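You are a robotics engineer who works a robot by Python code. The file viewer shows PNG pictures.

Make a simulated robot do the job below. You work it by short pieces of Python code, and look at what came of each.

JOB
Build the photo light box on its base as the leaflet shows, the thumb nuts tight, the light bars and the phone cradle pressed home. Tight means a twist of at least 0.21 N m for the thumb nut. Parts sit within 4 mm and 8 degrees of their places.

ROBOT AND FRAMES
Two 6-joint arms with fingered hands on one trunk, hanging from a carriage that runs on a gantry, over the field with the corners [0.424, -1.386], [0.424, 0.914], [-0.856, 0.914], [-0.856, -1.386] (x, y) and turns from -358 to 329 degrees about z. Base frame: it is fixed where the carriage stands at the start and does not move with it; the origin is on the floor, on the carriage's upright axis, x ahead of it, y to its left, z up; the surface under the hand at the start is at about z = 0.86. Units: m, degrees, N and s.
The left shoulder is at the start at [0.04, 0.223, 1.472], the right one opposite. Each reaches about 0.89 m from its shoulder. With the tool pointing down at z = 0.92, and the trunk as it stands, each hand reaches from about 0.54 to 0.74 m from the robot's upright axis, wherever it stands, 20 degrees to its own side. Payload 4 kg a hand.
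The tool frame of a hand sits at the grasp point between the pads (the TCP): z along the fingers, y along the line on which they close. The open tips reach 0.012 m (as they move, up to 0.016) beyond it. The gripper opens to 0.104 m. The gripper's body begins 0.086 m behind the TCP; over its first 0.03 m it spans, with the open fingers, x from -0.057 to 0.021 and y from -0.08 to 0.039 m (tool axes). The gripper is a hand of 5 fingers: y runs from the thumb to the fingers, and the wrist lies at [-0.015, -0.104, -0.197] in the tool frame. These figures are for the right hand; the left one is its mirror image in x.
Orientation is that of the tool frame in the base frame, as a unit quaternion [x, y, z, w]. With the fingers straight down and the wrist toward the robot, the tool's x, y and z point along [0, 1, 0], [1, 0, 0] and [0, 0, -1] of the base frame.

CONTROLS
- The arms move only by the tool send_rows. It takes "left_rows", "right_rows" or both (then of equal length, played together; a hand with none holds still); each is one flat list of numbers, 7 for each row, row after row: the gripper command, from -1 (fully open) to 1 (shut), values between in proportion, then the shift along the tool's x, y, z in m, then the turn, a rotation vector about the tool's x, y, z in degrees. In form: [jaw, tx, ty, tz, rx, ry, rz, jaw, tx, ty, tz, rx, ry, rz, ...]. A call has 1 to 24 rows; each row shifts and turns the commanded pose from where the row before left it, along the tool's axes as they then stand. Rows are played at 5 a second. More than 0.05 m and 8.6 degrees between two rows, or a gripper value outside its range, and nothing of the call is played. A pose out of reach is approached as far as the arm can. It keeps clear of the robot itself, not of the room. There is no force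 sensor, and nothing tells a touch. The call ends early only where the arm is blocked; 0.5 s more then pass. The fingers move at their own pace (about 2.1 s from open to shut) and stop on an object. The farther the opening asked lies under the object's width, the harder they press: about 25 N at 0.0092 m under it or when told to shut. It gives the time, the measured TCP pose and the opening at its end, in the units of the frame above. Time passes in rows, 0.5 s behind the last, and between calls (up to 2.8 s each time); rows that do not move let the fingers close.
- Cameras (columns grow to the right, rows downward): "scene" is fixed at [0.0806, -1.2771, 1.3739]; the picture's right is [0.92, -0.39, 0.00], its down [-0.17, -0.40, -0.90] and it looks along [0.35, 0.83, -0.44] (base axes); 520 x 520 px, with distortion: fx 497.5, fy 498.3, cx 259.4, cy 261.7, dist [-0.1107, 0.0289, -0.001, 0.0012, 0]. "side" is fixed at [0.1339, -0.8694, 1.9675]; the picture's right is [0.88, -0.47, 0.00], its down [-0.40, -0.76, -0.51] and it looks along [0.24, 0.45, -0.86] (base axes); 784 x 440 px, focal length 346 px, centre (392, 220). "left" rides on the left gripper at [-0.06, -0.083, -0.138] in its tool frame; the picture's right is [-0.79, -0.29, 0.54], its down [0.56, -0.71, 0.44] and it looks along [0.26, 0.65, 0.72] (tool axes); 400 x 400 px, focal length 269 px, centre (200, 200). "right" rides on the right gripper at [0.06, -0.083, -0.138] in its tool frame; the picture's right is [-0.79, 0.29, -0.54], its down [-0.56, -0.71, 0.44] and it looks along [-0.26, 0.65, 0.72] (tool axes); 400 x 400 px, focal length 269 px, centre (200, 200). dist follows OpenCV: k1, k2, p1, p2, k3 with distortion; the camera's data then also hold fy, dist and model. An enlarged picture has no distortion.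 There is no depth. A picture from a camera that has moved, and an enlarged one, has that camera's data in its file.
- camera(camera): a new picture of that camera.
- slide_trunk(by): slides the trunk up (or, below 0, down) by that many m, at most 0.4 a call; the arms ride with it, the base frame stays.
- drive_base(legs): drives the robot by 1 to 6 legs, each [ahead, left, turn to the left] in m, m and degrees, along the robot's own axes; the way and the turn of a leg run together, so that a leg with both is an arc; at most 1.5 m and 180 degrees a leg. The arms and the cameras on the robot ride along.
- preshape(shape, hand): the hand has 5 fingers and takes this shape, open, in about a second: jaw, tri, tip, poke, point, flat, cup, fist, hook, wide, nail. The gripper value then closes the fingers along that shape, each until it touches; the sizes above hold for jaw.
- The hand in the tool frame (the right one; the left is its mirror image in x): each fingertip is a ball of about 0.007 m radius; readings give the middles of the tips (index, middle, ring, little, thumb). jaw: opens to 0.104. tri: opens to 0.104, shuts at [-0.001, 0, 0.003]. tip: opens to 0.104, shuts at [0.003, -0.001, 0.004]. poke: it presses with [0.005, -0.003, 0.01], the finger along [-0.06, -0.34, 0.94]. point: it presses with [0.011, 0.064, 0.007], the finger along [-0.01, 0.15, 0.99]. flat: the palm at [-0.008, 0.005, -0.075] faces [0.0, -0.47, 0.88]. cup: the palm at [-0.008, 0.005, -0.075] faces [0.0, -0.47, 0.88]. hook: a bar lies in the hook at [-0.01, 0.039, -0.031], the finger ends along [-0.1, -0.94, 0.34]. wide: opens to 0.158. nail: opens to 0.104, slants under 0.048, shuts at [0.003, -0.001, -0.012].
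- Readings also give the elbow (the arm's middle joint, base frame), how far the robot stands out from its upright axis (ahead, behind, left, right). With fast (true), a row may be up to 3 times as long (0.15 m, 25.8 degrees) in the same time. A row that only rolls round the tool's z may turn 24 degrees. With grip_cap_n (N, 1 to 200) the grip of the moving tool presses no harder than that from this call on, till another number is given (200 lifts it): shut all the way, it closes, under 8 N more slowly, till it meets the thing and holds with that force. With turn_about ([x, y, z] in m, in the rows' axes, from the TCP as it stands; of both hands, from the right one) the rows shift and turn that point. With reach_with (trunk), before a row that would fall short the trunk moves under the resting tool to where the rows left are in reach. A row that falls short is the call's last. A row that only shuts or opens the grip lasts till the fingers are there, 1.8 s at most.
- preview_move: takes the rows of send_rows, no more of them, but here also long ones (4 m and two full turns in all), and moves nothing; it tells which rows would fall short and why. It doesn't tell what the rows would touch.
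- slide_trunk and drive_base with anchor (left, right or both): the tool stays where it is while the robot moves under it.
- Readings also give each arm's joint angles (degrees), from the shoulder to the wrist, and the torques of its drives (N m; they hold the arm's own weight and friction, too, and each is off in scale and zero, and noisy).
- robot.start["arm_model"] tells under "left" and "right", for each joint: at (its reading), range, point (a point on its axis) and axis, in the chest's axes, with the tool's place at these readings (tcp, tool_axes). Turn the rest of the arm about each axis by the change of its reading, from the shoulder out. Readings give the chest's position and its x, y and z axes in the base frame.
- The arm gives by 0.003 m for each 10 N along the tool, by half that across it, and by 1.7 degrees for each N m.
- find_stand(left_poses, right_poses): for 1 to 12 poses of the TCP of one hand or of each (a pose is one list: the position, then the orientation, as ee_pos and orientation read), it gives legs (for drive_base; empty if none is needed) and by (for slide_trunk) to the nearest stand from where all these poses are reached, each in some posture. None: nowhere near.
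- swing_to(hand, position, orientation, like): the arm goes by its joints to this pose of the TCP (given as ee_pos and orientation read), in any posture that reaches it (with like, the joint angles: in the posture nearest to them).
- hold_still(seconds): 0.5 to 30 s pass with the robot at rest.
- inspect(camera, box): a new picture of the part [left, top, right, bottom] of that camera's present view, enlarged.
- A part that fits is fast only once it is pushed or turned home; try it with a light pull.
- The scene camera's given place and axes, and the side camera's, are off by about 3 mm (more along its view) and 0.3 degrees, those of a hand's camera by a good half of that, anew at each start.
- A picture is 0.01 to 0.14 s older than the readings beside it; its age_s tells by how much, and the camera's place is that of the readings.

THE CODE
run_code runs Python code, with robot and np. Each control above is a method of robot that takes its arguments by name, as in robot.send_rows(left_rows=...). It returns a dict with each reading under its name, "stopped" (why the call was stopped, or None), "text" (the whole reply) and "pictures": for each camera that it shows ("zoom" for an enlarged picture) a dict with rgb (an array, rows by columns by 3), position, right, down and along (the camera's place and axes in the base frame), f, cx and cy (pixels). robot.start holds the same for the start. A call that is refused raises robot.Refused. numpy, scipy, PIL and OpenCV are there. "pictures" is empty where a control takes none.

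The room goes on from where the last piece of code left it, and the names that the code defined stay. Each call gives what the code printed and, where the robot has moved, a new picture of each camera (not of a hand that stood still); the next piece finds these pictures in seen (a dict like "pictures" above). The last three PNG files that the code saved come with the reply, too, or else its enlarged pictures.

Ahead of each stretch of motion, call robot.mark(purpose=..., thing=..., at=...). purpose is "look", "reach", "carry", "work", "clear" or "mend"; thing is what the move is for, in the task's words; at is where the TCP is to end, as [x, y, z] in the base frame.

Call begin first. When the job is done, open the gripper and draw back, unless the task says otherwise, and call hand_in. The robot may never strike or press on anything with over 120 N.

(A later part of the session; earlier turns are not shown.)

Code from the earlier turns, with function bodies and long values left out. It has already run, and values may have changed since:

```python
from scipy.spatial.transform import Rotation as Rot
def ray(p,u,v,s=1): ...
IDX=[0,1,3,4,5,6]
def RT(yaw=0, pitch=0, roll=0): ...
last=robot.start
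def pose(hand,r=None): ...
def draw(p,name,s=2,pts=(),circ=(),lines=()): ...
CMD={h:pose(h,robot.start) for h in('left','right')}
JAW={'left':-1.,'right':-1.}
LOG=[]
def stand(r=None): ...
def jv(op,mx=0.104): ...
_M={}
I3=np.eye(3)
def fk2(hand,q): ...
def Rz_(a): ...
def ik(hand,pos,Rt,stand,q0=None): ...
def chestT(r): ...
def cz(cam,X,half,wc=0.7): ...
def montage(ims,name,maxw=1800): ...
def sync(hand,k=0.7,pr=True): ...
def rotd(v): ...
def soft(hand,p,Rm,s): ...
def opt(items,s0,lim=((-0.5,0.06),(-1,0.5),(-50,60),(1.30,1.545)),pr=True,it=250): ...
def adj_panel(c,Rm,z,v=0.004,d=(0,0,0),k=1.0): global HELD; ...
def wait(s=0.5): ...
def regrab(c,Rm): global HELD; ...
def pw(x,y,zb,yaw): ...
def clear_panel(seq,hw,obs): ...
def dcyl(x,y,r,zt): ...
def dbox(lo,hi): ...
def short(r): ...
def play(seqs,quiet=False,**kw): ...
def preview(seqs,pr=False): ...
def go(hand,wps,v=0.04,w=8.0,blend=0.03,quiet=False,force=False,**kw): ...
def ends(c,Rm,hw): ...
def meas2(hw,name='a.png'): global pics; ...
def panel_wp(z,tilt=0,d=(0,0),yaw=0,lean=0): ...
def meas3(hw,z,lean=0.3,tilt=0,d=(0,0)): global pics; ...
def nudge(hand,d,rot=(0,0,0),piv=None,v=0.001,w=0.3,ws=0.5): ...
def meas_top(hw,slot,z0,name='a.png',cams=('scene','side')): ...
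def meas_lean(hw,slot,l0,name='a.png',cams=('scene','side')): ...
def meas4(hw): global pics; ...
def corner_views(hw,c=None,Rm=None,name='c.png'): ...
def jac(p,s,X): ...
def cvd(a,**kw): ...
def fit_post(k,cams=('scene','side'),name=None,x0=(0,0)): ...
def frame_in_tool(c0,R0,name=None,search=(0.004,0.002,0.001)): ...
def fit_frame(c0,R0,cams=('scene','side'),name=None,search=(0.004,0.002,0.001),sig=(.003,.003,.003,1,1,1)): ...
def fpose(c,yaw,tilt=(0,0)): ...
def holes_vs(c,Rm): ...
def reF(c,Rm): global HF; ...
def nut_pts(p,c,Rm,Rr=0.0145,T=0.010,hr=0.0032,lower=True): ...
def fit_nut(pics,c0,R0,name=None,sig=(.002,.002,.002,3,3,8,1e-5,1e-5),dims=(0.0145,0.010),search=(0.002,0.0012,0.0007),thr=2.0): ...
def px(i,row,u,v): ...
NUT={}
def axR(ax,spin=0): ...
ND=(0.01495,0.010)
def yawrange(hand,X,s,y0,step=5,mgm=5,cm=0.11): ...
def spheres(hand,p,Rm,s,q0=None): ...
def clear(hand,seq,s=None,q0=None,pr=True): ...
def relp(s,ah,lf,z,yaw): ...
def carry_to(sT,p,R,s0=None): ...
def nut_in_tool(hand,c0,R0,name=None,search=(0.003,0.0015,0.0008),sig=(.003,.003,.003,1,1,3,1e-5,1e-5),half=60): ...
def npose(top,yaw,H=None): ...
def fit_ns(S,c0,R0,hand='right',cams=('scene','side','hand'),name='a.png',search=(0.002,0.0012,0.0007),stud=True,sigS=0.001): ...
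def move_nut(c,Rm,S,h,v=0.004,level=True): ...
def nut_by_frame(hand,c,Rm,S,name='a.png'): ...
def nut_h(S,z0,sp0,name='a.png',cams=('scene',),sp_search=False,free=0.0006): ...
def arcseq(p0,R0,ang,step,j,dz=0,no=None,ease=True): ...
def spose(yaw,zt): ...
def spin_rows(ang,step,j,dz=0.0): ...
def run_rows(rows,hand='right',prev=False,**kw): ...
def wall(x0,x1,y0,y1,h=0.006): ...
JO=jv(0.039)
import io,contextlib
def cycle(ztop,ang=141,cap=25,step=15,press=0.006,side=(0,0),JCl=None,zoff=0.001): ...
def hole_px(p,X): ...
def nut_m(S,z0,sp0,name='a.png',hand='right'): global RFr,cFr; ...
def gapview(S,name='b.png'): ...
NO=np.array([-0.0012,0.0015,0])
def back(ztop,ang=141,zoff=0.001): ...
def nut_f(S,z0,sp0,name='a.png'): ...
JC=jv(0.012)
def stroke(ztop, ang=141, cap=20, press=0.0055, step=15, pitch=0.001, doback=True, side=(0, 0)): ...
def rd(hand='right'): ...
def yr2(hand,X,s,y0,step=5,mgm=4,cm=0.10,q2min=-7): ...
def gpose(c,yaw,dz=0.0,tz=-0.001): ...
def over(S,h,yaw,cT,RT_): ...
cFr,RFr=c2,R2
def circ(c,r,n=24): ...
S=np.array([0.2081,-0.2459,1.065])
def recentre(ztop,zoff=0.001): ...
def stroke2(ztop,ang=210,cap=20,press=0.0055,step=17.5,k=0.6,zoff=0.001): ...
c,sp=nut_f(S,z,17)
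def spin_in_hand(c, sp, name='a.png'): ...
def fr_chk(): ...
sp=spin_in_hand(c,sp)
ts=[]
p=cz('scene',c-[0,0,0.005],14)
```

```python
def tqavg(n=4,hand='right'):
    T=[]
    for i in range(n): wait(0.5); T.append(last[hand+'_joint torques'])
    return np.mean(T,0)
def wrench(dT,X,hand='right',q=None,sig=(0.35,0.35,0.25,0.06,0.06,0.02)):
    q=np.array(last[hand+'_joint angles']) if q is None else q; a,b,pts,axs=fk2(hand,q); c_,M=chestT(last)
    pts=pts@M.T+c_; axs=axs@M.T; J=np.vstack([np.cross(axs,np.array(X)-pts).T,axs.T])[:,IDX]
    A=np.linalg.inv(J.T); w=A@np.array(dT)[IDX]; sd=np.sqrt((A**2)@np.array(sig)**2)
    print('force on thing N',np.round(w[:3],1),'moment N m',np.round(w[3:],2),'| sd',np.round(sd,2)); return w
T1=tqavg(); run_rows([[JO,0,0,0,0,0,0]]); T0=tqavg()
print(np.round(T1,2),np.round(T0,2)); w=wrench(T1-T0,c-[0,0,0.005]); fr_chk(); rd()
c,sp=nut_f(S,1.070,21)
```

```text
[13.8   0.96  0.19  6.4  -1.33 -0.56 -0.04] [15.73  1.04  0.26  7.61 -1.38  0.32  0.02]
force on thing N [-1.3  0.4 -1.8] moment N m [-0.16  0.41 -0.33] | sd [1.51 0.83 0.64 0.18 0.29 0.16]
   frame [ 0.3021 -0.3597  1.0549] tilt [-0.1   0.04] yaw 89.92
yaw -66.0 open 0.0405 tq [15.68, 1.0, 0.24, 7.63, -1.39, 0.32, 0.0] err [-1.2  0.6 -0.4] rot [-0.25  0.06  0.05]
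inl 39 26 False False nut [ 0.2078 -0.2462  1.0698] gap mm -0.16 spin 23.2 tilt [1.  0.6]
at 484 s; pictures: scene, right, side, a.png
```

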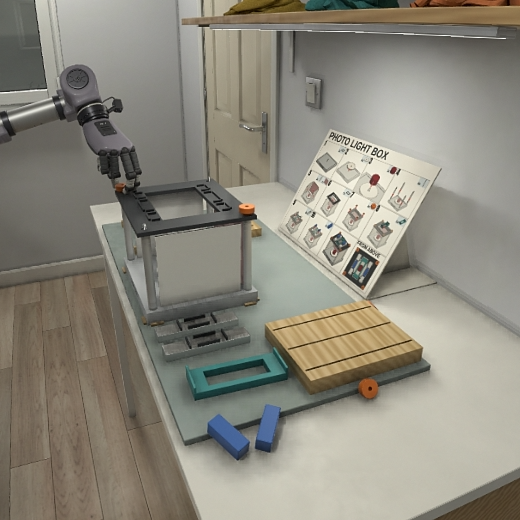

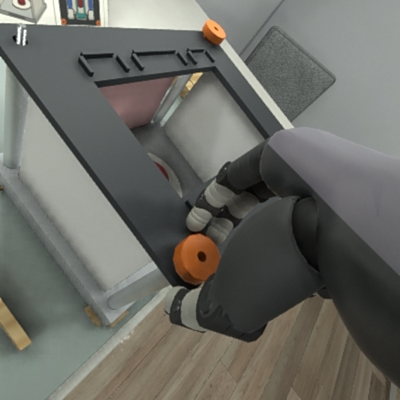

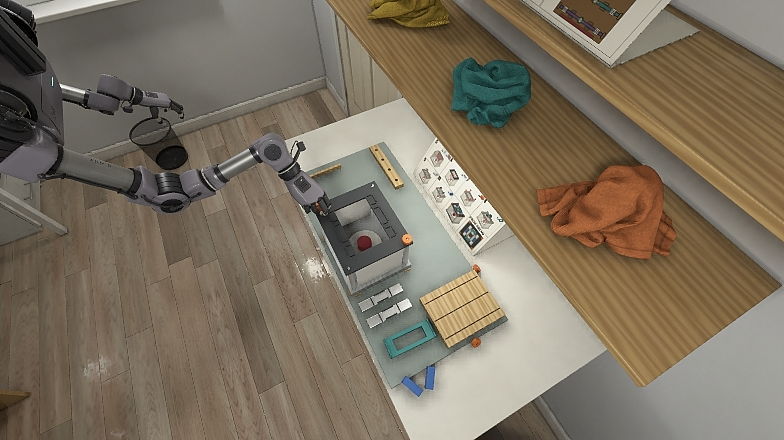

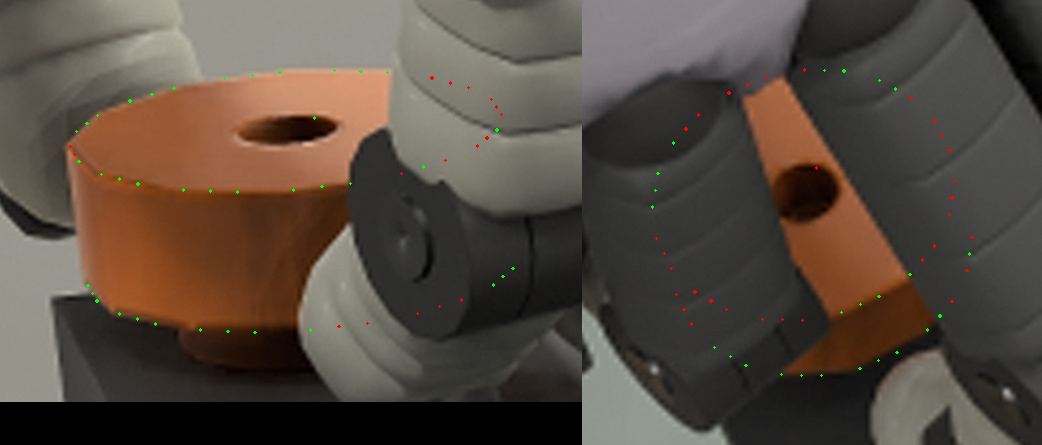

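```python
def tight_grip(c,xo=0.0008,press=0.002,cap=25,zoff=0.0005,swing=0):
    global NO
    sync('right',0.8,pr=False)
    if swing: run_rows(spin_rows(swing,22,JO)); sync('right',0.6,pr=False)
    p,R=CMD['right']; NO=np.array([xo,0.0015,0]); d=R.T@(np.array([c[0],c[1],1.070-zoff])-(p+R@NO)); JT=jv(0.009)
    run_rows([[JO,*d,0,0,0],[JT,0,0,0,0,0,0],[JT,0,0,press,0,0,1.0]],grip_cap_n=cap); rd()
def twist(a,T0,c,sp,n=3):
    run_rows(spin_rows(-a,5,JAW['right'])); T1=tqavg(n); rd(); print('   dT',np.round(T1-T0,2)[IDX],end=' '); wrench(T1-T0,c-[0,0,0.005]); sp=spin_in_hand(c,sp); fr_chk(); return sp
NO0=NO.copy(); c=np.array([0.2083,-0.2458,1.070])
tight_grip(c,swing=66); T0=tqavg(3); sp=spin_in_hand(c,sp); fr_chk()
sp=twist(8,T0,c,sp)
p=cz('right',c,60); draw(p,'a.png',1.5)
```

```text
yaw -1.0 open 0.0217 tq [12.53, 4.85, 0.25, 6.88, -0.89, 0.52, -0.05] err [-1.5 -0.2  0.4] rot [ 0.13 -0.05 -0.04]
   spin scene 22.2 (48) hand 19.6 (45) | minus yaw: 23.2 20.6
   frame [ 0.3024 -0.36    1.0549] tilt [-0.13  0.06] yaw 89.77
yaw -9.0 open 0.021 tq [11.7, 3.78, 0.28, 6.56, -0.62, 0.25, 0.13] err [-1.6 -0.7  0.5] rot [0.31 0.27 0.26]
   dT [-0.63 -1.34 -0.18  0.14 -0.22  0.12] force on thing N [-0.5  3.4 -0.7] moment N m [-0.53  0.04 -0.42] | sd [1.48 1.03 0.66 0.22 0.29 0.13]
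   spin scene 20.0 (50) hand 18.2 (44) | minus yaw: 29.0 27.2
   frame [ 0.3022 -0.3599  1.0549] tilt [-0.13  0.06] yaw 89.74
at 491 s; pictures: scene, right, side, a.png
```

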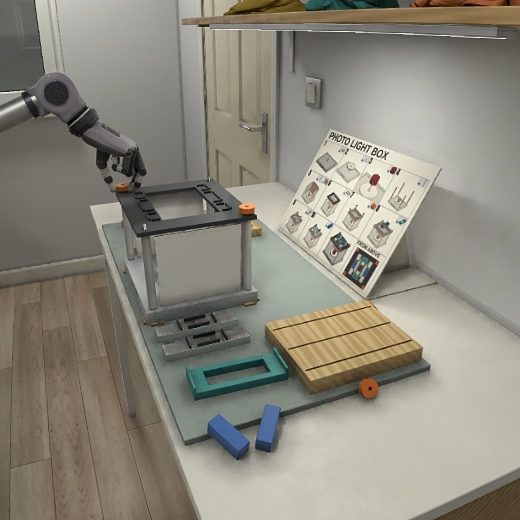

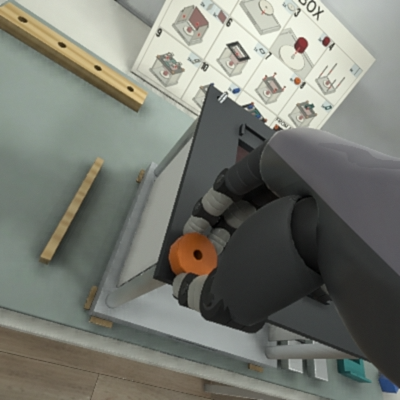

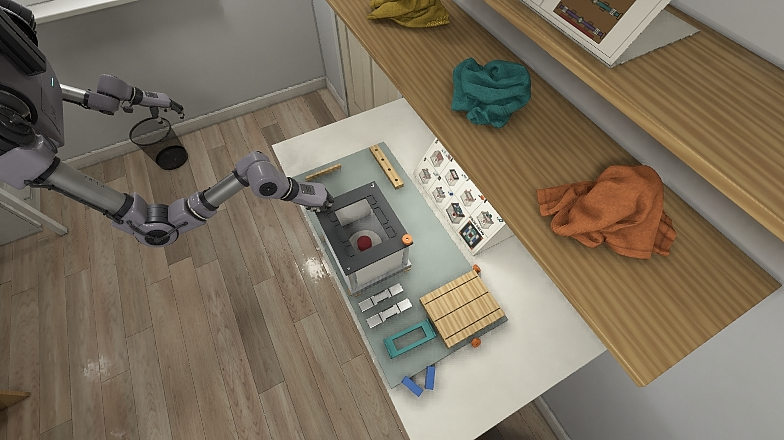

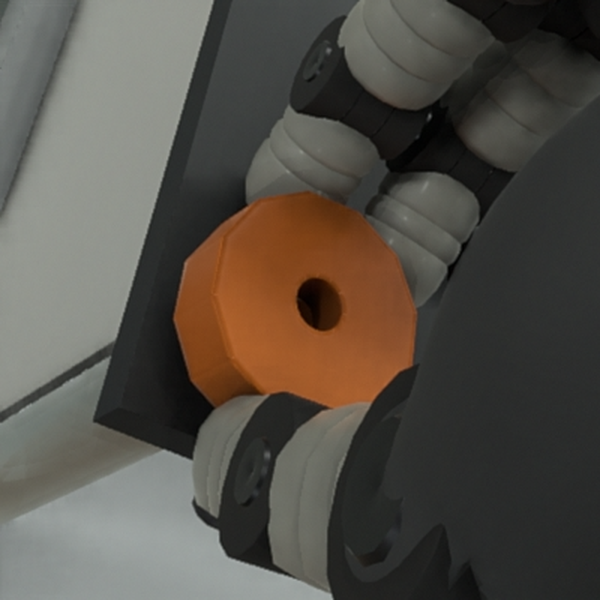

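```python
sp=twist(9,T0,c,sp)
p=cz('right',c,60); draw(p,'a.png',1.5)
```

```text
yaw -18.0 open 0.0203 tq [12.51, 2.68, 0.2, 7.24, -0.29, 0.66, 0.31] err [-1.8 -1.6 -0.9] rot [0.05 0.06 0.2 ]
   dT [ 0.43 -2.7   0.34  0.4   0.14  0.28] force on thing N [ 1.4  6.6 -0.1] moment N m [-0.87  0.1  -0.7 ] | sd [1.45 1.02 0.66 0.22 0.28 0.13]
   spin scene 26.8 (50) hand 17.9 (46) | minus yaw: 14.8 5.9
   frame [ 0.3023 -0.3598  1.0549] tilt [-0.12  0.06] yaw 89.63
at 494 s; pictures: scene, right, side, a.png
```

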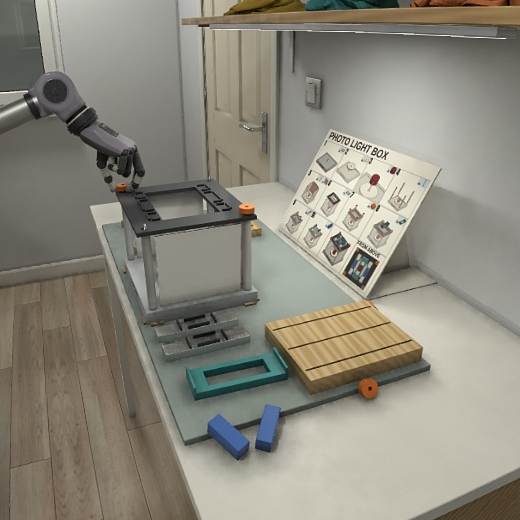

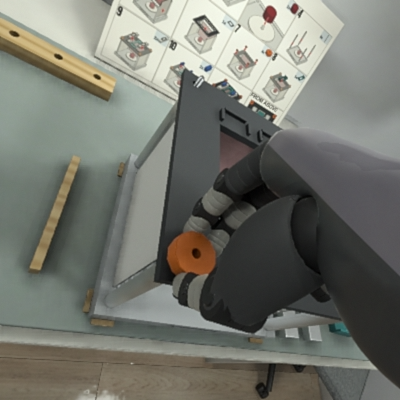

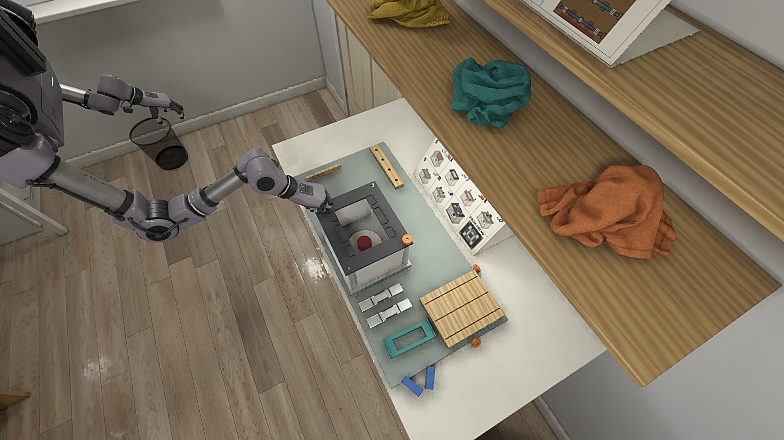

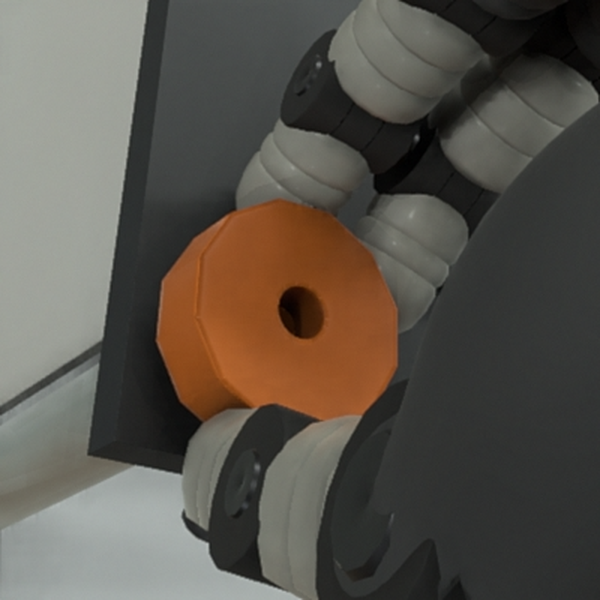

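```python
T1=tqavg(2); T1=(T1*2+ (T0+np.array([0.43,-2.7,0,0.34,0.4,0.14,0.28]))*3)/5
run_rows([[JO,0,0,0,0,0,0]]); T2=tqavg(3); print(np.round(T1-T2,2)); w=wrench(T1-T2,c-[0,0,0.005]); fr_chk(); rd()
c_,sp=nut_f(S,1.070,19)
```

```text
[ 0.48 -1.2   0.04  0.24  0.59  0.29  0.34]
force on thing N [ 1.1  1.7 -0.2] moment N m [ 0.25 -0.13 -0.12] | sd [1.44 1.02 0.66 0.22 0.28 0.13]
   frame [ 0.3023 -0.3599  1.0549] tilt [-0.1   0.06] yaw 89.75
yaw -18.0 open 0.0405 tq [12.96, 3.26, 0.29, 7.07, -0.89, 0.38, -0.04] err [-1.   1.   0.5] rot [ 0.12 -0.04 -0.21]
inl 55 17 False False nut [ 0.2084 -0.2463  1.0701] gap mm 0.13 spin 15.1 tilt [0.  0.1]
at 498 s; pictures: scene, right, side, a.png
```

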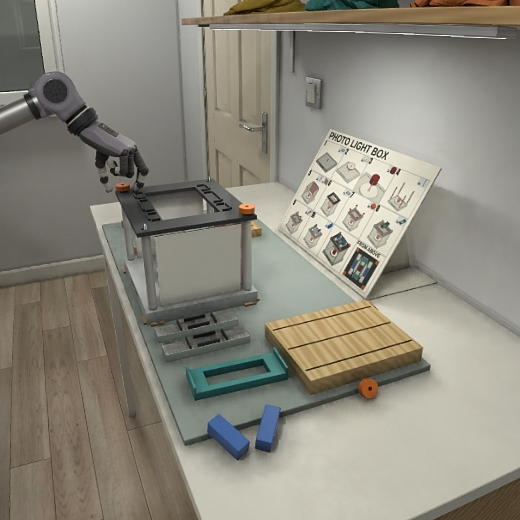

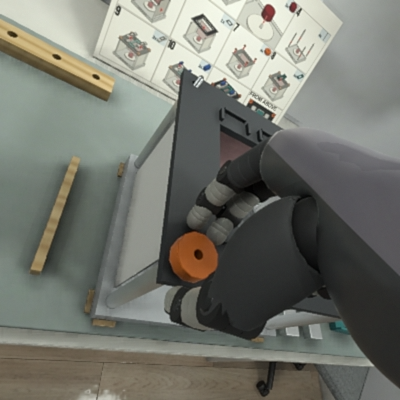

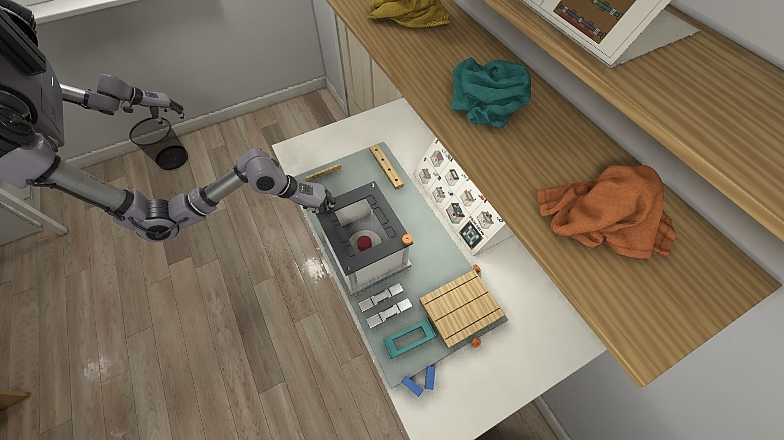

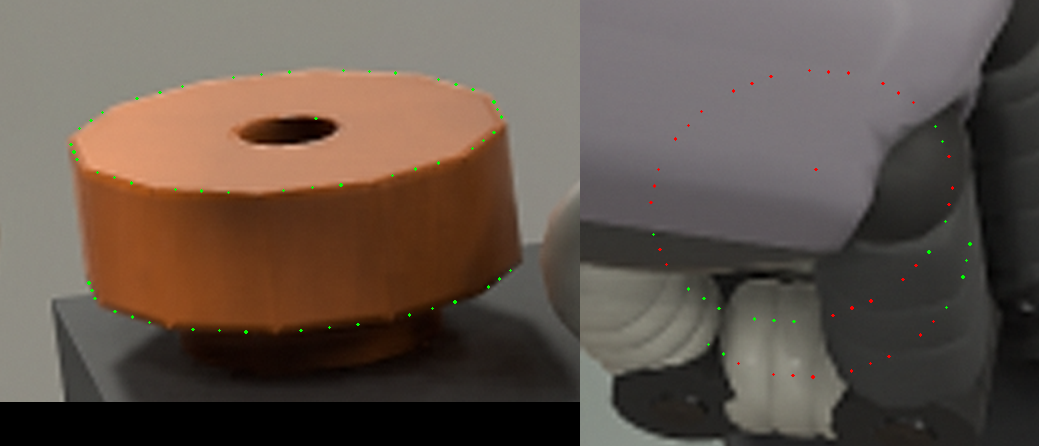

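```python
sp_=spin_in_hand(c,17)
def wrench2(dT,X,q,ch,hand='right',sig=(0.5,0.5,0.35,0.06,0.06,0.025),prior=(10,10,30,.1,.1,5)):
    a,b,pts,axs=fk2(hand,np.array(q)); c_,M=ch
    pts=pts@M.T+c_; axs=axs@M.T; A=np.vstack([np.cross(axs,np.array(X)-pts).T,axs.T])[:,IDX].T
    W=np.diag(1/np.array(sig)**2); C=np.linalg.inv(A.T@W@A+np.diag(1/np.array(prior)**2)); w=C@A.T@W@np.array(dT)[IDX]
    print('F',np.round(w[:3],1),'M',np.round(w[3:],2),'sd Mz',round(np.sqrt(C[5,5]),3),'res',np.round(np.array(dT)[IDX]-A@w,2)); return w
wrench2(T1-T2,c-[0,0,0.005],last['right_joint angles'],chestT(last))
q66=ik('right',c,RT(-66),stand(),last['right_joint angles'])[0]
wrench2(np.array([13.8,0.96,0.19,6.4,-1.33,-0.56,-0.04])-[15.73,1.04,0.26,7.61,-1.38,0.32,0.02],c-[0,0,0.005],q66,chestT(last))
```

```text
   spin scene 15.5 (55) hand 13.2 (53) | minus yaw: 3.5 1.2
F [ 1.8  2.7 -0.4] M [ 0.03 -0.01 -0.25] sd Mz 0.061 res [-0.08  0.35  0.07  0.01  0.    0.  ]
F [-3.3  0.  -1.5] M [-0.01  0.02 -0.12] sd Mz 0.059 res [ 0.28 -0.14 -0.25 -0.01 -0.   -0.  ]
at 498 s; pictures: 1317_zoom.png, 1319_zoom.png
```

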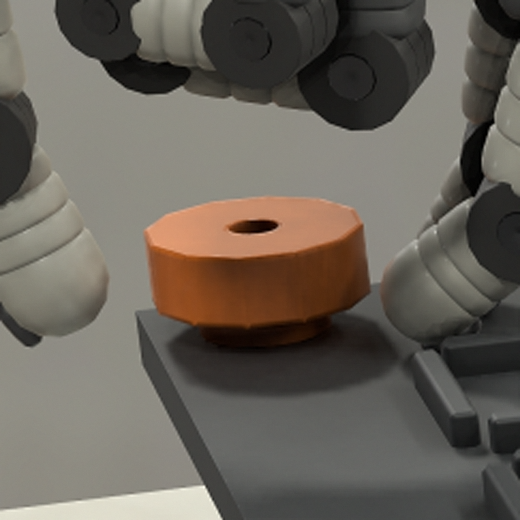

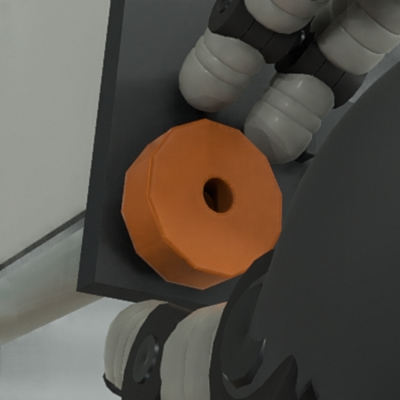

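```python
print(len(LOG))
rows_=[r for r in LOG if 'right_joint torques' in r]
Q=np.array([r['right_joint angles'] for r in rows_]); TQ=np.array([r['right_joint torques'] for r in rows_]); CK=np.array([r['clock'] for r in rows_]); OP=np.array([r['right_opening'] for r in rows_])
print(Q.shape, len(np.unique(np.round(Q/3),axis=0)))
```

```text
265
(265, 7) 84
at 498 s; pictures: none, as the robot has not moved
```

```python
from scipy.optimize import least_squares
def regr(hand,q):
    ax,pt,K,K2,at,tcp,R0,rg=_M[hand]; Rm=I3;t=np.zeros(3);pts=np.zeros((7,3));axs=np.zeros((7,3)); Rs={}
    for i in range(7):
        pts[i]=Rm@pt[i]+t
        if i==2: continue
        axs[i]=Rm@ax[i]; a=np.radians(q[i]-at[i]); Rn=Rm@(I3+np.sin(a)*K[i]+(1-np.cos(a))*K2[i]); t=pts[i]-Rn@pt[i]; Rm=Rn; Rs[i]=Rm
    Y=np.zeros((6,18))
    for a,i in enumerate(IDX):
        for b,k in enumerate(IDX):
            if k>=i: Y[a,3*b:3*b+3]=np.cross([0,0,9.81],axs[i])@Rs[k]
    return Y
def logdata():
    rows_=[r for r in LOG if 'right_joint torques' in r]
    Q=np.array([r['right_joint angles'] for r in rows_]); TQ=np.array([r['right_joint torques'] for r in rows_]); CK=np.array([r['clock'] for r in rows_]); OP=np.array([r['right_opening'] for r in rows_])
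    return rows_,Q,TQ,CK,OP
rows_,Q,TQ,CK,OP=logdata()
Ys=np.array([regr('right',q) for q in Q]); free=OP>0.033; sg=np.array([.4,.4,.25,.06,.06,.03])
def res(x): return np.r_[(((Ys[free]@x[:18])*(1+x[18:24])+x[24:30]-TQ[free][:,IDX])/sg).ravel(),x[:18]*0.3,x[18:24]/0.05]
r=least_squares(res,np.zeros(30),loss='soft_l1'); GX=r.x
grav=lambda q:(regr('right',q)@GX[:18])*(1+GX[18:24])+GX[24:30]
E=TQ[:,IDX]-np.array([grav(q) for q in Q]); print(free.sum(),'rms',np.round(1.48*np.median(np.abs(E[free]),0),3),'scale',np.round(GX[18:24],2),'off',np.round(GX[24:],2))
for k in range(len(Q)):
    if CK[k]>335 and (not free[k] or CK[k]>468) and not 396<CK[k]<409:
        rr=rows_[k]; R_=Rot.from_quat(rr['right_orientation']).as_matrix(); d=np.zeros(7); d[IDX]=E[k]
        print(CK[k],'yaw %4.0f'%np.degrees(np.arctan2(R_[1,1],R_[0,1])),OP[k],np.round(E[k],2),end=' '); 
        with contextlib.redirect_stdout(io.StringIO()): w=wrench2(d,np.array(rr['right_ee_pos'])-[0,0,0.004],Q[k],chestT(rr))
        print('F',np.round(w[:3],1),'M',np.round(w[3:],2))
```

```text
157 rms [0.165 0.261 0.137 0.045 0.034 0.02 ] scale [ 0.   -0.03  0.03 -0.03  0.03  0.  ] off [ 0.46  0.35  0.42 -0.01 -0.05  0.  ]
335.6 yaw  -36 0.0201 [-1.89 -0.62 -1.88  0.51 -0.43  0.01] F [-0.1  0.3 -4.5] M [-0.02  0.01 -0.07]
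342.9 yaw  -36 0.0215 [-2.46  0.08 -1.79  0.65 -0.55 -0.02] F [-0.3  0.1 -5.3] M [ 0.04  0.01 -0.02]
349.7 yaw  -36 0.0219 [-2.55 -0.55 -2.21  0.48 -0.49  0.01] F [ 0.2 -0.3 -5.5] M [-0.04 -0.   -0.1 ]
357.5 yaw  -36 0.0218 [-2.27 -0.65 -2.22  0.44 -0.41 -0.02] F [ 0.4 -0.3 -5.3] M [-0.05  0.   -0.06]
364.7 yaw  -36 0.0222 [-3.   -0.19 -2.52  0.74 -0.63 -0.07] F [-0.1 -0.1 -6.7] M [0.01 0.02 0.01]
372.4 yaw  -36 0.0204 [-3.88 -0.25 -2.32  0.39 -0.92 -0.08] F [-1.8 -1.  -6. ] M [-0.02 -0.02 -0.07]
379.2 yaw   24 0.0209 [-3.7  -0.1  -2.64 -0.08 -0.72 -0.06] F [-0.1 -0.9 -7. ] M [-0.01 -0.02 -0.06]
380.2 yaw   -6 0.0209 [-3.43  0.12 -3.05  0.12 -0.88 -0.04] F [-0.1 -1.4 -7.4] M [-0.01  0.01 -0.11]
381.2 yaw  -36 0.0209 [-3.12  0.08 -2.71  0.26 -0.86 -0.03] F [-0.8 -1.7 -6.4] M [-0.05  0.02 -0.15]
387.3 yaw   75 0.0211 [-2.63  1.64 -1.86 -1.05  0.13 -0.01] F [ 2.1 -2.5 -6.2] M [ 0.02 -0.03 -0.23]
409.8 yaw   10 0.0241 [-1.39  0.37 -0.44  0.2  -0.07 -0.  ] F [ 0.4  0.3 -1.9] M [ 0.05 -0.03  0.03]
410.3 yaw   10 0.0241 [-1.19  0.   -0.82  0.12 -0.25 -0.01] F [-0.2  0.1 -2.1] M [ 0.02 -0.    0.02]
413.0 yaw -115 0.0239 [-4.63 -0.37 -1.99  1.24  0.21 -0.07] F [-0.1 -0.5 -8.4] M [ 0.03 -0.01  0.02]
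422.4 yaw -115 0.0231 [-3.37 -0.2  -2.2   1.18  0.3  -0.05] F [ 0.6 -0.5 -7.8] M [ 0.05  0.02 -0.01]
430.4 yaw -115 0.0207 [-3.34 -0.7  -2.18  1.34  0.18 -0.1 ] F [ 0.2  0.6 -7.6] M [ 0.07  0.02 -0.01]
439.9 yaw -115 0.0213 [-2.39  0.19 -1.77  0.92  0.3  -0.04] F [ 0.7 -0.7 -6.2] M [ 0.06  0.03 -0.  ]
448.3 yaw -115 0.0213 [-2.17 -0.98 -1.6   0.93  0.17 -0.05] F [ 0.4  0.8 -5.1] M [ 0.01  0.02 -0.02]
456.6 yaw -115 0.0194 [-2.97  0.12 -2.05  1.16  0.39 -0.02] F [ 1.1 -0.7 -7.7] M [ 0.07  0.03 -0.04]
464.8 yaw -115 0.0214 [-1.79 -0.59 -1.35  0.98  0.3  -0.03] F [ 1.   0.6 -5.2] M [ 0.06  0.02 -0.04]
468.4 yaw   10 0.0409 [ 0.37  0.44 -0.13  0.05 -0.04  0.02] F [-0.2  0.   0.3] M [0.04 0.02 0.01]
469.8 yaw   95 0.0409 [ 0.03 -0.1  -0.25 -0.01 -0.06  0.04] F [-0.3  0.1 -0.1] M [-0.    0.01 -0.02]
472.9 yaw   10 0.0214 [-3.85  0.41 -3.53 -0.3  -0.35 -0.12] F [ 2.9 -2.6 -9.5] M [ 0.01 -0.01 -0.06]
473.9 yaw  -10 0.0212 [-2.81 -0.74 -3.23  0.13 -0.53  0.02] F [ 1.6 -1.3 -7.7] M [-0.03  0.03 -0.15]
474.9 yaw  -29 0.0208 [-3.02 -0.74 -3.01  0.33 -0.65  0.07] F [ 0.6 -1.  -7. ] M [-0.04  0.02 -0.21]
475.8 yaw  -41 0.0208 [-3.24 -0.96 -2.85  0.54 -0.58  0.17] F [ 0.8 -0.5 -7. ] M [-0.04  0.01 -0.3 ]
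476.7 yaw  -54 0.0208 [-3.09 -0.19 -2.88  0.53 -0.54  0.18] F [ 0.8 -1.5 -7.1] M [-0.03  0.02 -0.32]
478.1 yaw  -66 0.02 [-2.19 -0.48 -0.93  0.08 -0.93 -0.02] F [-3.7  0.7 -1. ] M [-0.02  0.   -0.17]
478.6 yaw  -66 0.0201 [-2.07 -0.32 -1.15  0.04 -0.9   0.01] F [-3.3  0.2 -1.4] M [-0.03  0.01 -0.2 ]
479.1 yaw  -66 0.0201 [-1.82 -0.04 -1.14  0.02 -0.91 -0.04] F [-3.4  0.1 -1.2] M [-0.01  0.02 -0.15]
479.6 yaw  -66 0.021 [-1.87 -0.   -0.95 -0.02 -0.83 -0.05] F [-3.2 -0.1 -1.1] M [-0.02  0.01 -0.12]
480.1 yaw  -66 0.0208 [-1.71 -0.05 -1.06  0.08 -0.86 -0.13] F [-3.5  0.2 -1.1] M [ 0.    0.03 -0.03]
481.6 yaw  -66 0.0411 [ 0.35  0.39 -0.03  0.05  0.06 -0.01] F [ 0.4 -0.3 -0.2] M [0.03 0.01 0.03]
482.2 yaw  -66 0.0405 [ 0.23  0.21  0.16 -0.    0.01  0.02] F [0.1 0.  0.2] M [ 0.02  0.   -0.01]
482.7 yaw  -66 0.0405 [ 0.04 -0.11  0.12 -0.02  0.01  0.01] F [-0.   0.2  0.3] M [-0.01 -0.01 -0.  ]
483.2 yaw  -66 0.0405 [ 0.04 -0.14  0.14 -0.02  0.02  0.01] F [-0.   0.2  0.3] M [-0.01 -0.01 -0.  ]
483.7 yaw  -66 0.0405 [ 0.04 -0.06  0.16 -0.03  0.01 -0.01] F [-0.1  0.1  0.4] M [-0.   -0.01  0.02]
485.6 yaw    0 0.0402 [ 0.04  0.44 -0.53  0.09 -0.03 -0.02] F [ 0.5 -0.2 -1. ] M [0.04 0.02 0.05]
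487.3 yaw   -1 0.0217 [-0.95 -0.16 -0.84 -0.04 -0.21 -0.06] F [-0.  -0.5 -1.9] M [-0.01  0.    0.02]
487.8 yaw   -1 0.0214 [-0.92  0.07 -0.96  0.01 -0.27 -0.01] F [-0.2 -0.4 -2. ] M [ 0.01  0.01 -0.02]
488.3 yaw   -1 0.0213 [-1.16  0.24 -1.05  0.16 -0.26 -0.02] F [-0.  -0.1 -2.5] M [0.04 0.01 0.03]
488.8 yaw   -1 0.0213 [-1.32  0.12 -1.02  0.11 -0.24  0.03] F [ 0.1 -0.2 -2.6] M [ 0.02 -0.   -0.05]
489.8 yaw   -9 0.0214 [-1.89 -0.54 -1.37  0.04 -0.38  0.11] F [-0.1 -0.3 -3.4] M [-0.02 -0.01 -0.2 ]
490.3 yaw   -9 0.021 [-1.84 -0.52 -1.2   0.3  -0.46  0.12] F [-0.8  0.8 -2.9] M [ 0.02  0.   -0.15]
490.8 yaw   -9 0.021 [-1.7  -0.73 -1.28  0.33 -0.48  0.13] F [-0.8  1.  -2.9] M [ 0.01  0.01 -0.16]
491.3 yaw   -9 0.021 [-1.79 -0.68 -1.19  0.31 -0.47  0.12] F [-0.9  0.9 -2.8] M [ 0.01  0.   -0.15]
492.2 yaw  -18 0.0203 [-0.68 -1.17 -1.02  0.52 -0.26  0.25] F [ 0.2  1.9 -2.3] M [ 0.01  0.03 -0.24]
492.7 yaw  -18 0.0204 [-0.6  -1.47 -0.91  0.65 -0.11  0.27] F [ 1.   2.3 -2.5] M [ 0.01  0.02 -0.23]
493.2 yaw  -18 0.0204 [-0.69 -1.45 -0.74  0.6  -0.1   0.28] F [ 0.8  2.3 -2.2] M [ 0.01  0.01 -0.25]
493.7 yaw  -18 0.0203 [-1.04 -1.15 -0.53  0.73 -0.04  0.3 ] F [ 1.   2.6 -2.4] M [ 0.04 -0.02 -0.22]
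494.2 yaw  -18 0.0203 [-0.92 -1.58 -0.66  0.7  -0.06  0.32] F [ 1.   2.6 -2.4] M [ 0.01 -0.01 -0.27]
494.7 yaw  -18 0.0199 [-0.48 -1.69 -0.87  0.89 -0.11  0.31] F [ 1.   3.3 -2.5] M [ 0.04  0.03 -0.22]
496.2 yaw  -18 0.0427 [-0.59  0.35 -0.61  0.04 -0.08 -0.02] F [ 0.5 -0.6 -1.6] M [0.02 0.   0.01]
496.7 yaw  -18 0.0419 [-1.37  0.2  -1.24  0.1  -0.42 -0.02] F [-0.6 -0.5 -2.6] M [ 0.02  0.02 -0.03]
497.2 yaw  -18 0.0404 [-1.72 -0.3  -1.03  0.14 -0.4  -0.06] F [-0.8 -0.1 -2.4] M [-0.01 -0.01  0.02]
497.7 yaw  -18 0.0405 [-0.59 -0.49 -0.71  0.14 -0.32 -0.05] F [-0.9  0.4 -1.1] M [-0.01  0.02  0.03]
at 498 s; pictures: none, as the robot has not moved
```

```python
def tw(pr=True):
    rr=last; q=np.array(rr['right_joint angles']); d=np.zeros(7); d[IDX]=np.array(rr['right_joint torques'])[IDX]-grav(q)
    with contextlib.redirect_stdout(io.StringIO()): w=wrench2(d,np.array(rr['right_ee_pos'])-[0,0,0.004],q,chestT(rr))
    R_=CMD['right'][1]
    if pr: print('yaw %.0f'%np.degrees(np.arctan2(R_[1,1],R_[0,1])),'open',rr['right_opening'],'F',np.round(w[:3],1),'twist %.2f'%-w[5],'err',np.round((pose('right')[0]-CMD['right'][0])*1e3,1))
    return -w[5]
run_rows([[JO,0,0,-0.003,0,0,0]]+spin_rows(40,22,JO)); sync('right',0.7)
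p,R=CMD['right']; NO=np.array([-0.0004,0.0015,0]); d=R.T@(np.array([c[0],c[1],1.070])-(p+R@NO)); JT=jv(0.010)
run_rows([[JO,*d,0,0,0],[JT,0,0,0,0,0,0],[JT,0,0,0.005,0,0,0]]+spin_rows(-16,6,JT),grip_cap_n=23); tw(); sp=spin_in_hand(c,14)
run_rows(spin_rows(-12,6,JT)); tw(); sp=spin_in_hand(c,sp); fr_chk()
montage([draw(cz('right',c,60),None,1.5),draw(cz('scene',c-[0,0,0.005],14),None,1.15)],'a.png')
```

```text
sync right [[-1.4, -1.1, -0.5], [0.0, -1.1, 0.7], [-1.0, -0.4, -0.1]] [-0.1  -0.03  0.08]
yaw 6 open 0.0196 F [ 1.3 -0.1 -7.1] twist 0.25 err [ 0.  -1.2  2. ]
   spin scene 10.3 (45) hand 13.6 (45) | minus yaw: 4.3 7.5
yaw -6 open 0.0196 F [ 0.5 -0.4 -5.6] twist 0.30 err [0.7 0.8 2.6]
   spin scene 8.9 (52) hand 9.1 (40) | minus yaw: 14.8 15.0
   frame [ 0.3023 -0.36    1.0549] tilt [-0.14  0.07] yaw 89.66
at 502 s; pictures: scene, right, side, a.png
```

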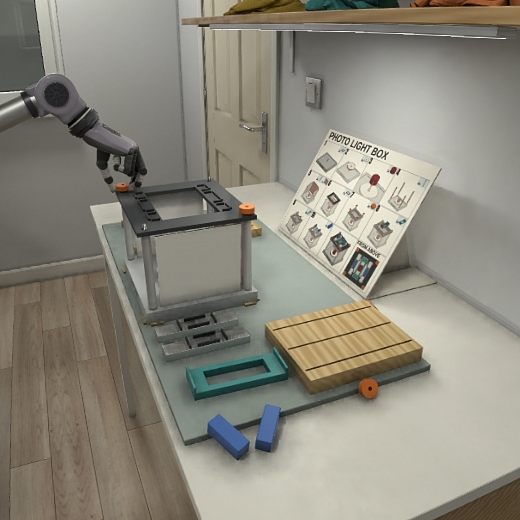

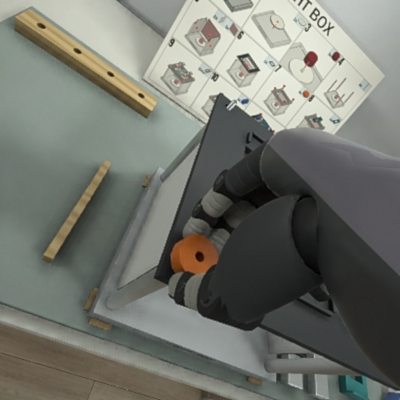

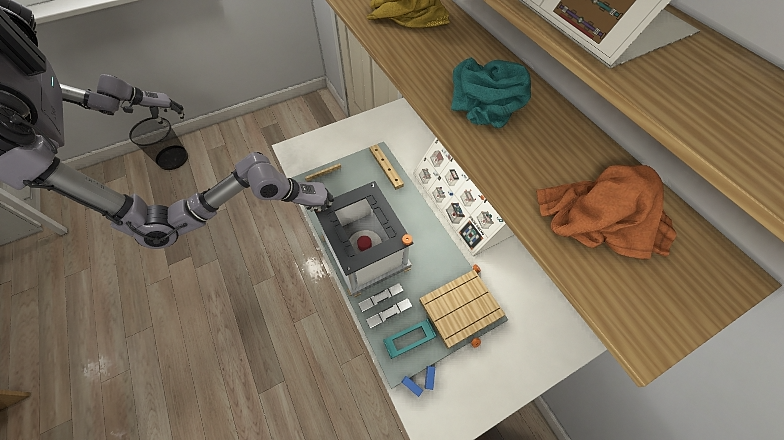

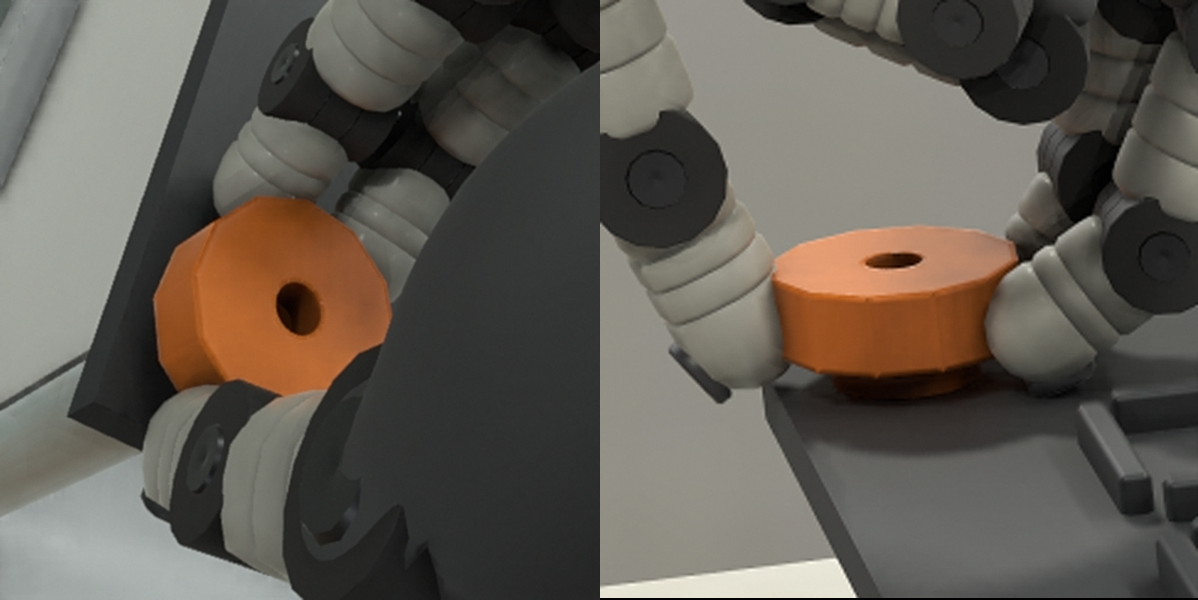

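```python
ims=[]
for k in('n4','n3'):
    c0,R0=NUT[k]; pics=[cz('scene',c0,22),cz('side',c0,14)]
    NUT[k]=fit_nut(pics,c0,R0,dims=ND,sig=(.002,.002,.002,3,3,8,1e-5,1e-5))
    ims+= [draw(p,None,450/p['rgb'].shape[0],pts=[NUT[k][0]]) for p in pics]
montage(ims[:2],'a.png'); montage(ims[2:],'b.png')
```

```text
  edges 42 / 54 inl 36 med mm 0.17
  edges 55 / 55 inl 52 med mm 0.16
nut top [ 0.612  -0.602   0.8774] axis [ 0.755 -0.018  0.656] spin 24.4 dims [14.95 10.  ]
  edges 52 / 52 inl 52 med mm 0.1
  edges 55 / 55 inl 50 med mm 0.11
nut top [ 0.465  -0.8051  0.877 ] axis [ 0.026 -0.879  0.476] spin 24.5 dims [14.95 10.  ]
at 502 s; pictures: a.png, b.png
```

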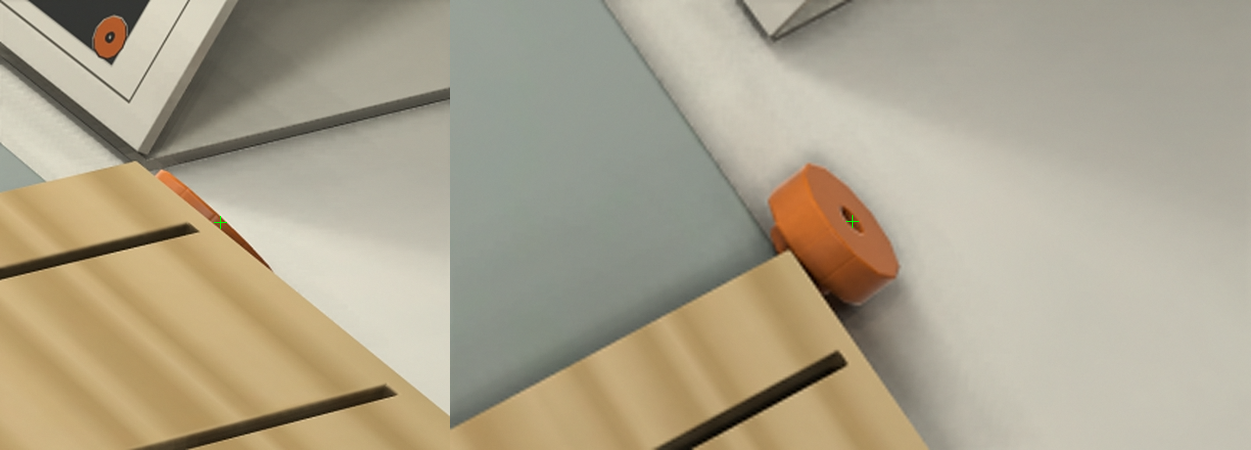

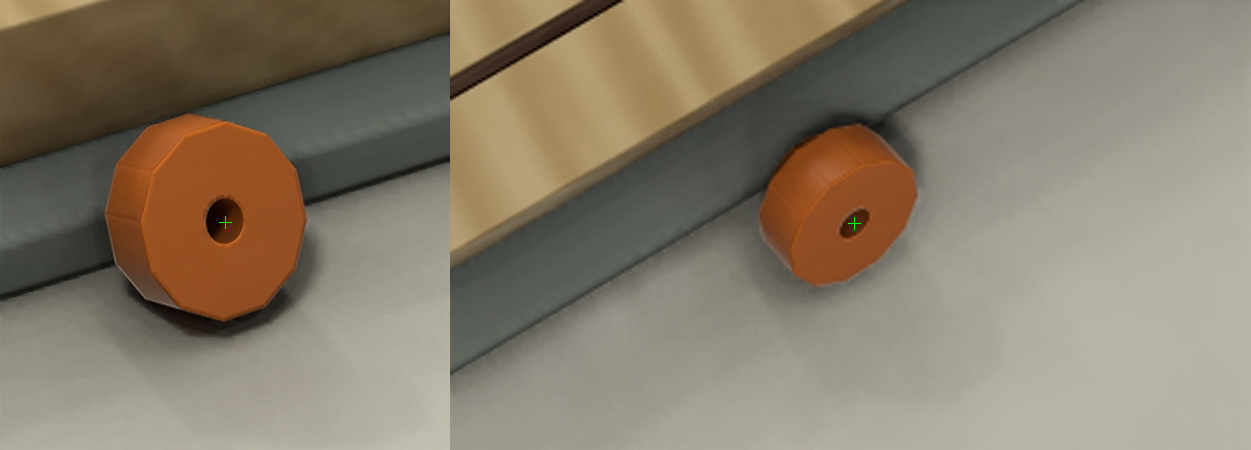

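```python
def tpose(c,Rn,yaw,tilt,phi=0,off=(0.003,0,0.004)):
    # pinch on the wheel of a tipped nut; tilt leans the hand toward the nut's axis
    ax=Rn[:,2]; k=np.cross([0,0,1.],ax); k/=np.linalg.norm(k)
    R=rotd(ax*phi)@rotd(k*tilt)@RT(yaw); m=c-ax*0.005
    return m-R@np.array(off),R
c4,R4=NUT['n4']; c3,R3=NUT['n3']
for nm,(cc,RR) in(('n4',NUT['n4']),('n3',NUT['n3'])):
    k=np.cross([0,0,1.],RR[:,2]); k/=np.linalg.norm(k); print(nm,'vertex angle from the level diameter',np.degrees(np.arctan2(np.cross(k,RR[:,0])@RR[:,2],k@RR[:,0]))%30)
for tilt in(10,20):
  for phi in(-12,0):
    it=[('right',*tpose(c4,R4,89,tilt,phi))]
    for zl in(1.40,1.49):
        s=opt(it,(-0.03,-0.45,15,1.49),lim=((-0.5,-0.01),(-1,0.5),(-50,60),(zl,1.50)),pr=False)
        print(tilt,phi,np.round(s,2),end=''); clear('right',[it[0][1:]],tuple(s))
```

```text
n4 vertex angle from the level diameter 6.35212120195478
n3 vertex angle from the level diameter 15.132869633832115
10 -12 [-0.01 -0.7  49.38  1.4 ]  clear {'rack': (33, 'thumb'), 'table': (27, 'kn'), 'leaf': (5, 'kn')} mg 39 cond 0.33 e 0.0 q [ 13  29  80  51 -76 -35]
10 -12 [-0.01 -0.66 55.81  1.49]  clear {'rack': (33, 'thumb'), 'table': (27, 'kn'), 'leaf': (5, 'kn')} mg 55 cond 0.25 e 0.0 q [  4  35  68  63 -60 -45]
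10 0 [-0.01 -0.71 49.85  1.4 ]  clear {'rack': (30, 'thumb'), 'table': (30, 'kn'), 'leaf': (7, 'kn')} mg 42 cond 0.3 e 0.0 q [ 12  32  77  65 -73 -48]
10 0 [-0.01 -0.71 60.    1.49]  clear {'shelf': (77, 'upper'), 'rack': (30, 'thumb'), 'table': (30, 'kn'), 'leaf': (7, 'kn')} mg 58 cond 0.21 e 0.0 q [  4  38  63  79 -57 -60]
20 -12 [-0.01 -0.7  53.46  1.4 ]  clear {'rack': (36, 'thumb'), 'table': (20, 'kn'), 'leaf': (8, 'kn')} mg 39 cond 0.27 e 0.0 q [ 12  36  74  66 -76 -33]
20 -12 [-0.01 -0.64 59.94  1.49]  clear {'shelf': (61, 'upper'), 'rack': (36, 'thumb'), 'table': (20, 'kn'), 'leaf': (8, 'kn')} mg 52 cond 0.19 e 0.0 q [  3  42  58  81 -63 -50]
20 0 [-0.01 -0.69 54.09  1.4 ]  clear {'rack': (36, 'thumb'), 'table': (22, 'kn'), 'leaf': (5, 'kn')} mg 41 cond 0.24 e 0.0 q [ 10  41  70  81 -74 -49]
20 0 [-0.01 -0.67 60.    1.49]  clear {'shelf': (51, 'upper'), 'rack': (36, 'thumb'), 'table': (22, 'kn'), 'leaf': (5, 'kn')} mg 43 cond 0.12 e 0.0 q [ 12  39  45  87 -69 -69]
at 502 s; pictures: none, as the robot has not moved
```

```python
pg,Rg=tpose(c4,R4,89,12,-6)
for z_ in(1.499,1.44):
  for sx,sy in[(-0.02,-0.45),(-0.02,-0.55),(-0.05,-0.55),(-0.05,-0.62)]:
    print(z_,sx,sy,[ (hd,round(soft('right',pg,Rg,(sx,sy,hd,z_)),2)) for hd in(15,25,35,45,55)])
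Xl=np.array([0.63,-0.56,0.88]); ps=cz('scene',Xl,45); pd=cz('side',Xl,30)
L=[[np.array([0.628,-0.55,0.861]),np.array([0.628,-0.45,0.861])],[np.array([0.628,-0.55,0.861]),np.array([0.628,-0.55,0.961])]]
montage([draw(ps,None,1.5,lines=L),draw(pd,None,1.5,lines=L)],'a.png')
```

```text
1.499 -0.02 -0.45 [(15, np.float64(-0.65)), (25, np.float64(-0.39)), (35, np.float64(-0.02)), (45, np.float64(0.09)), (55, np.float64(0.12))]
1.499 -0.02 -0.55 [(15, np.float64(-0.65)), (25, np.float64(-0.38)), (35, np.float64(-0.06)), (45, np.float64(0.14)), (55, np.float64(0.18))]
1.499 -0.05 -0.55 [(15, np.float64(-0.93)), (25, np.float64(-0.68)), (35, np.float64(-0.39)), (45, np.float64(-0.11)), (55, np.float64(0.09))]
1.499 -0.05 -0.62 [(15, np.float64(-1.02)), (25, np.float64(-0.73)), (35, np.float64(-0.48)), (45, np.float64(-0.03)), (55, np.float64(0.1))]
1.44 -0.02 -0.45 [(15, np.float64(-0.29)), (25, np.float64(0.07)), (35, np.float64(0.18)), (45, np.float64(0.2)), (55, np.float64(0.18))]
1.44 -0.02 -0.55 [(15, np.float64(-0.3)), (25, np.float64(0.08)), (35, np.float64(0.2)), (45, np.float64(0.24)), (55, np.float64(0.22))]
1.44 -0.05 -0.55 [(15, np.float64(-0.58)), (25, np.float64(-0.29)), (35, np.float64(0.09)), (45, np.float64(0.18)), (55, np.float64(0.19))]
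1.44 -0.05 -0.62 [(15, np.float64(-0.67)), (25, np.float64(-0.37)), (35, np.float64(0.03)), (45, np.float64(0.18)), (55, np.float64(0.21))]
at 502 s; pictures: a.png
```

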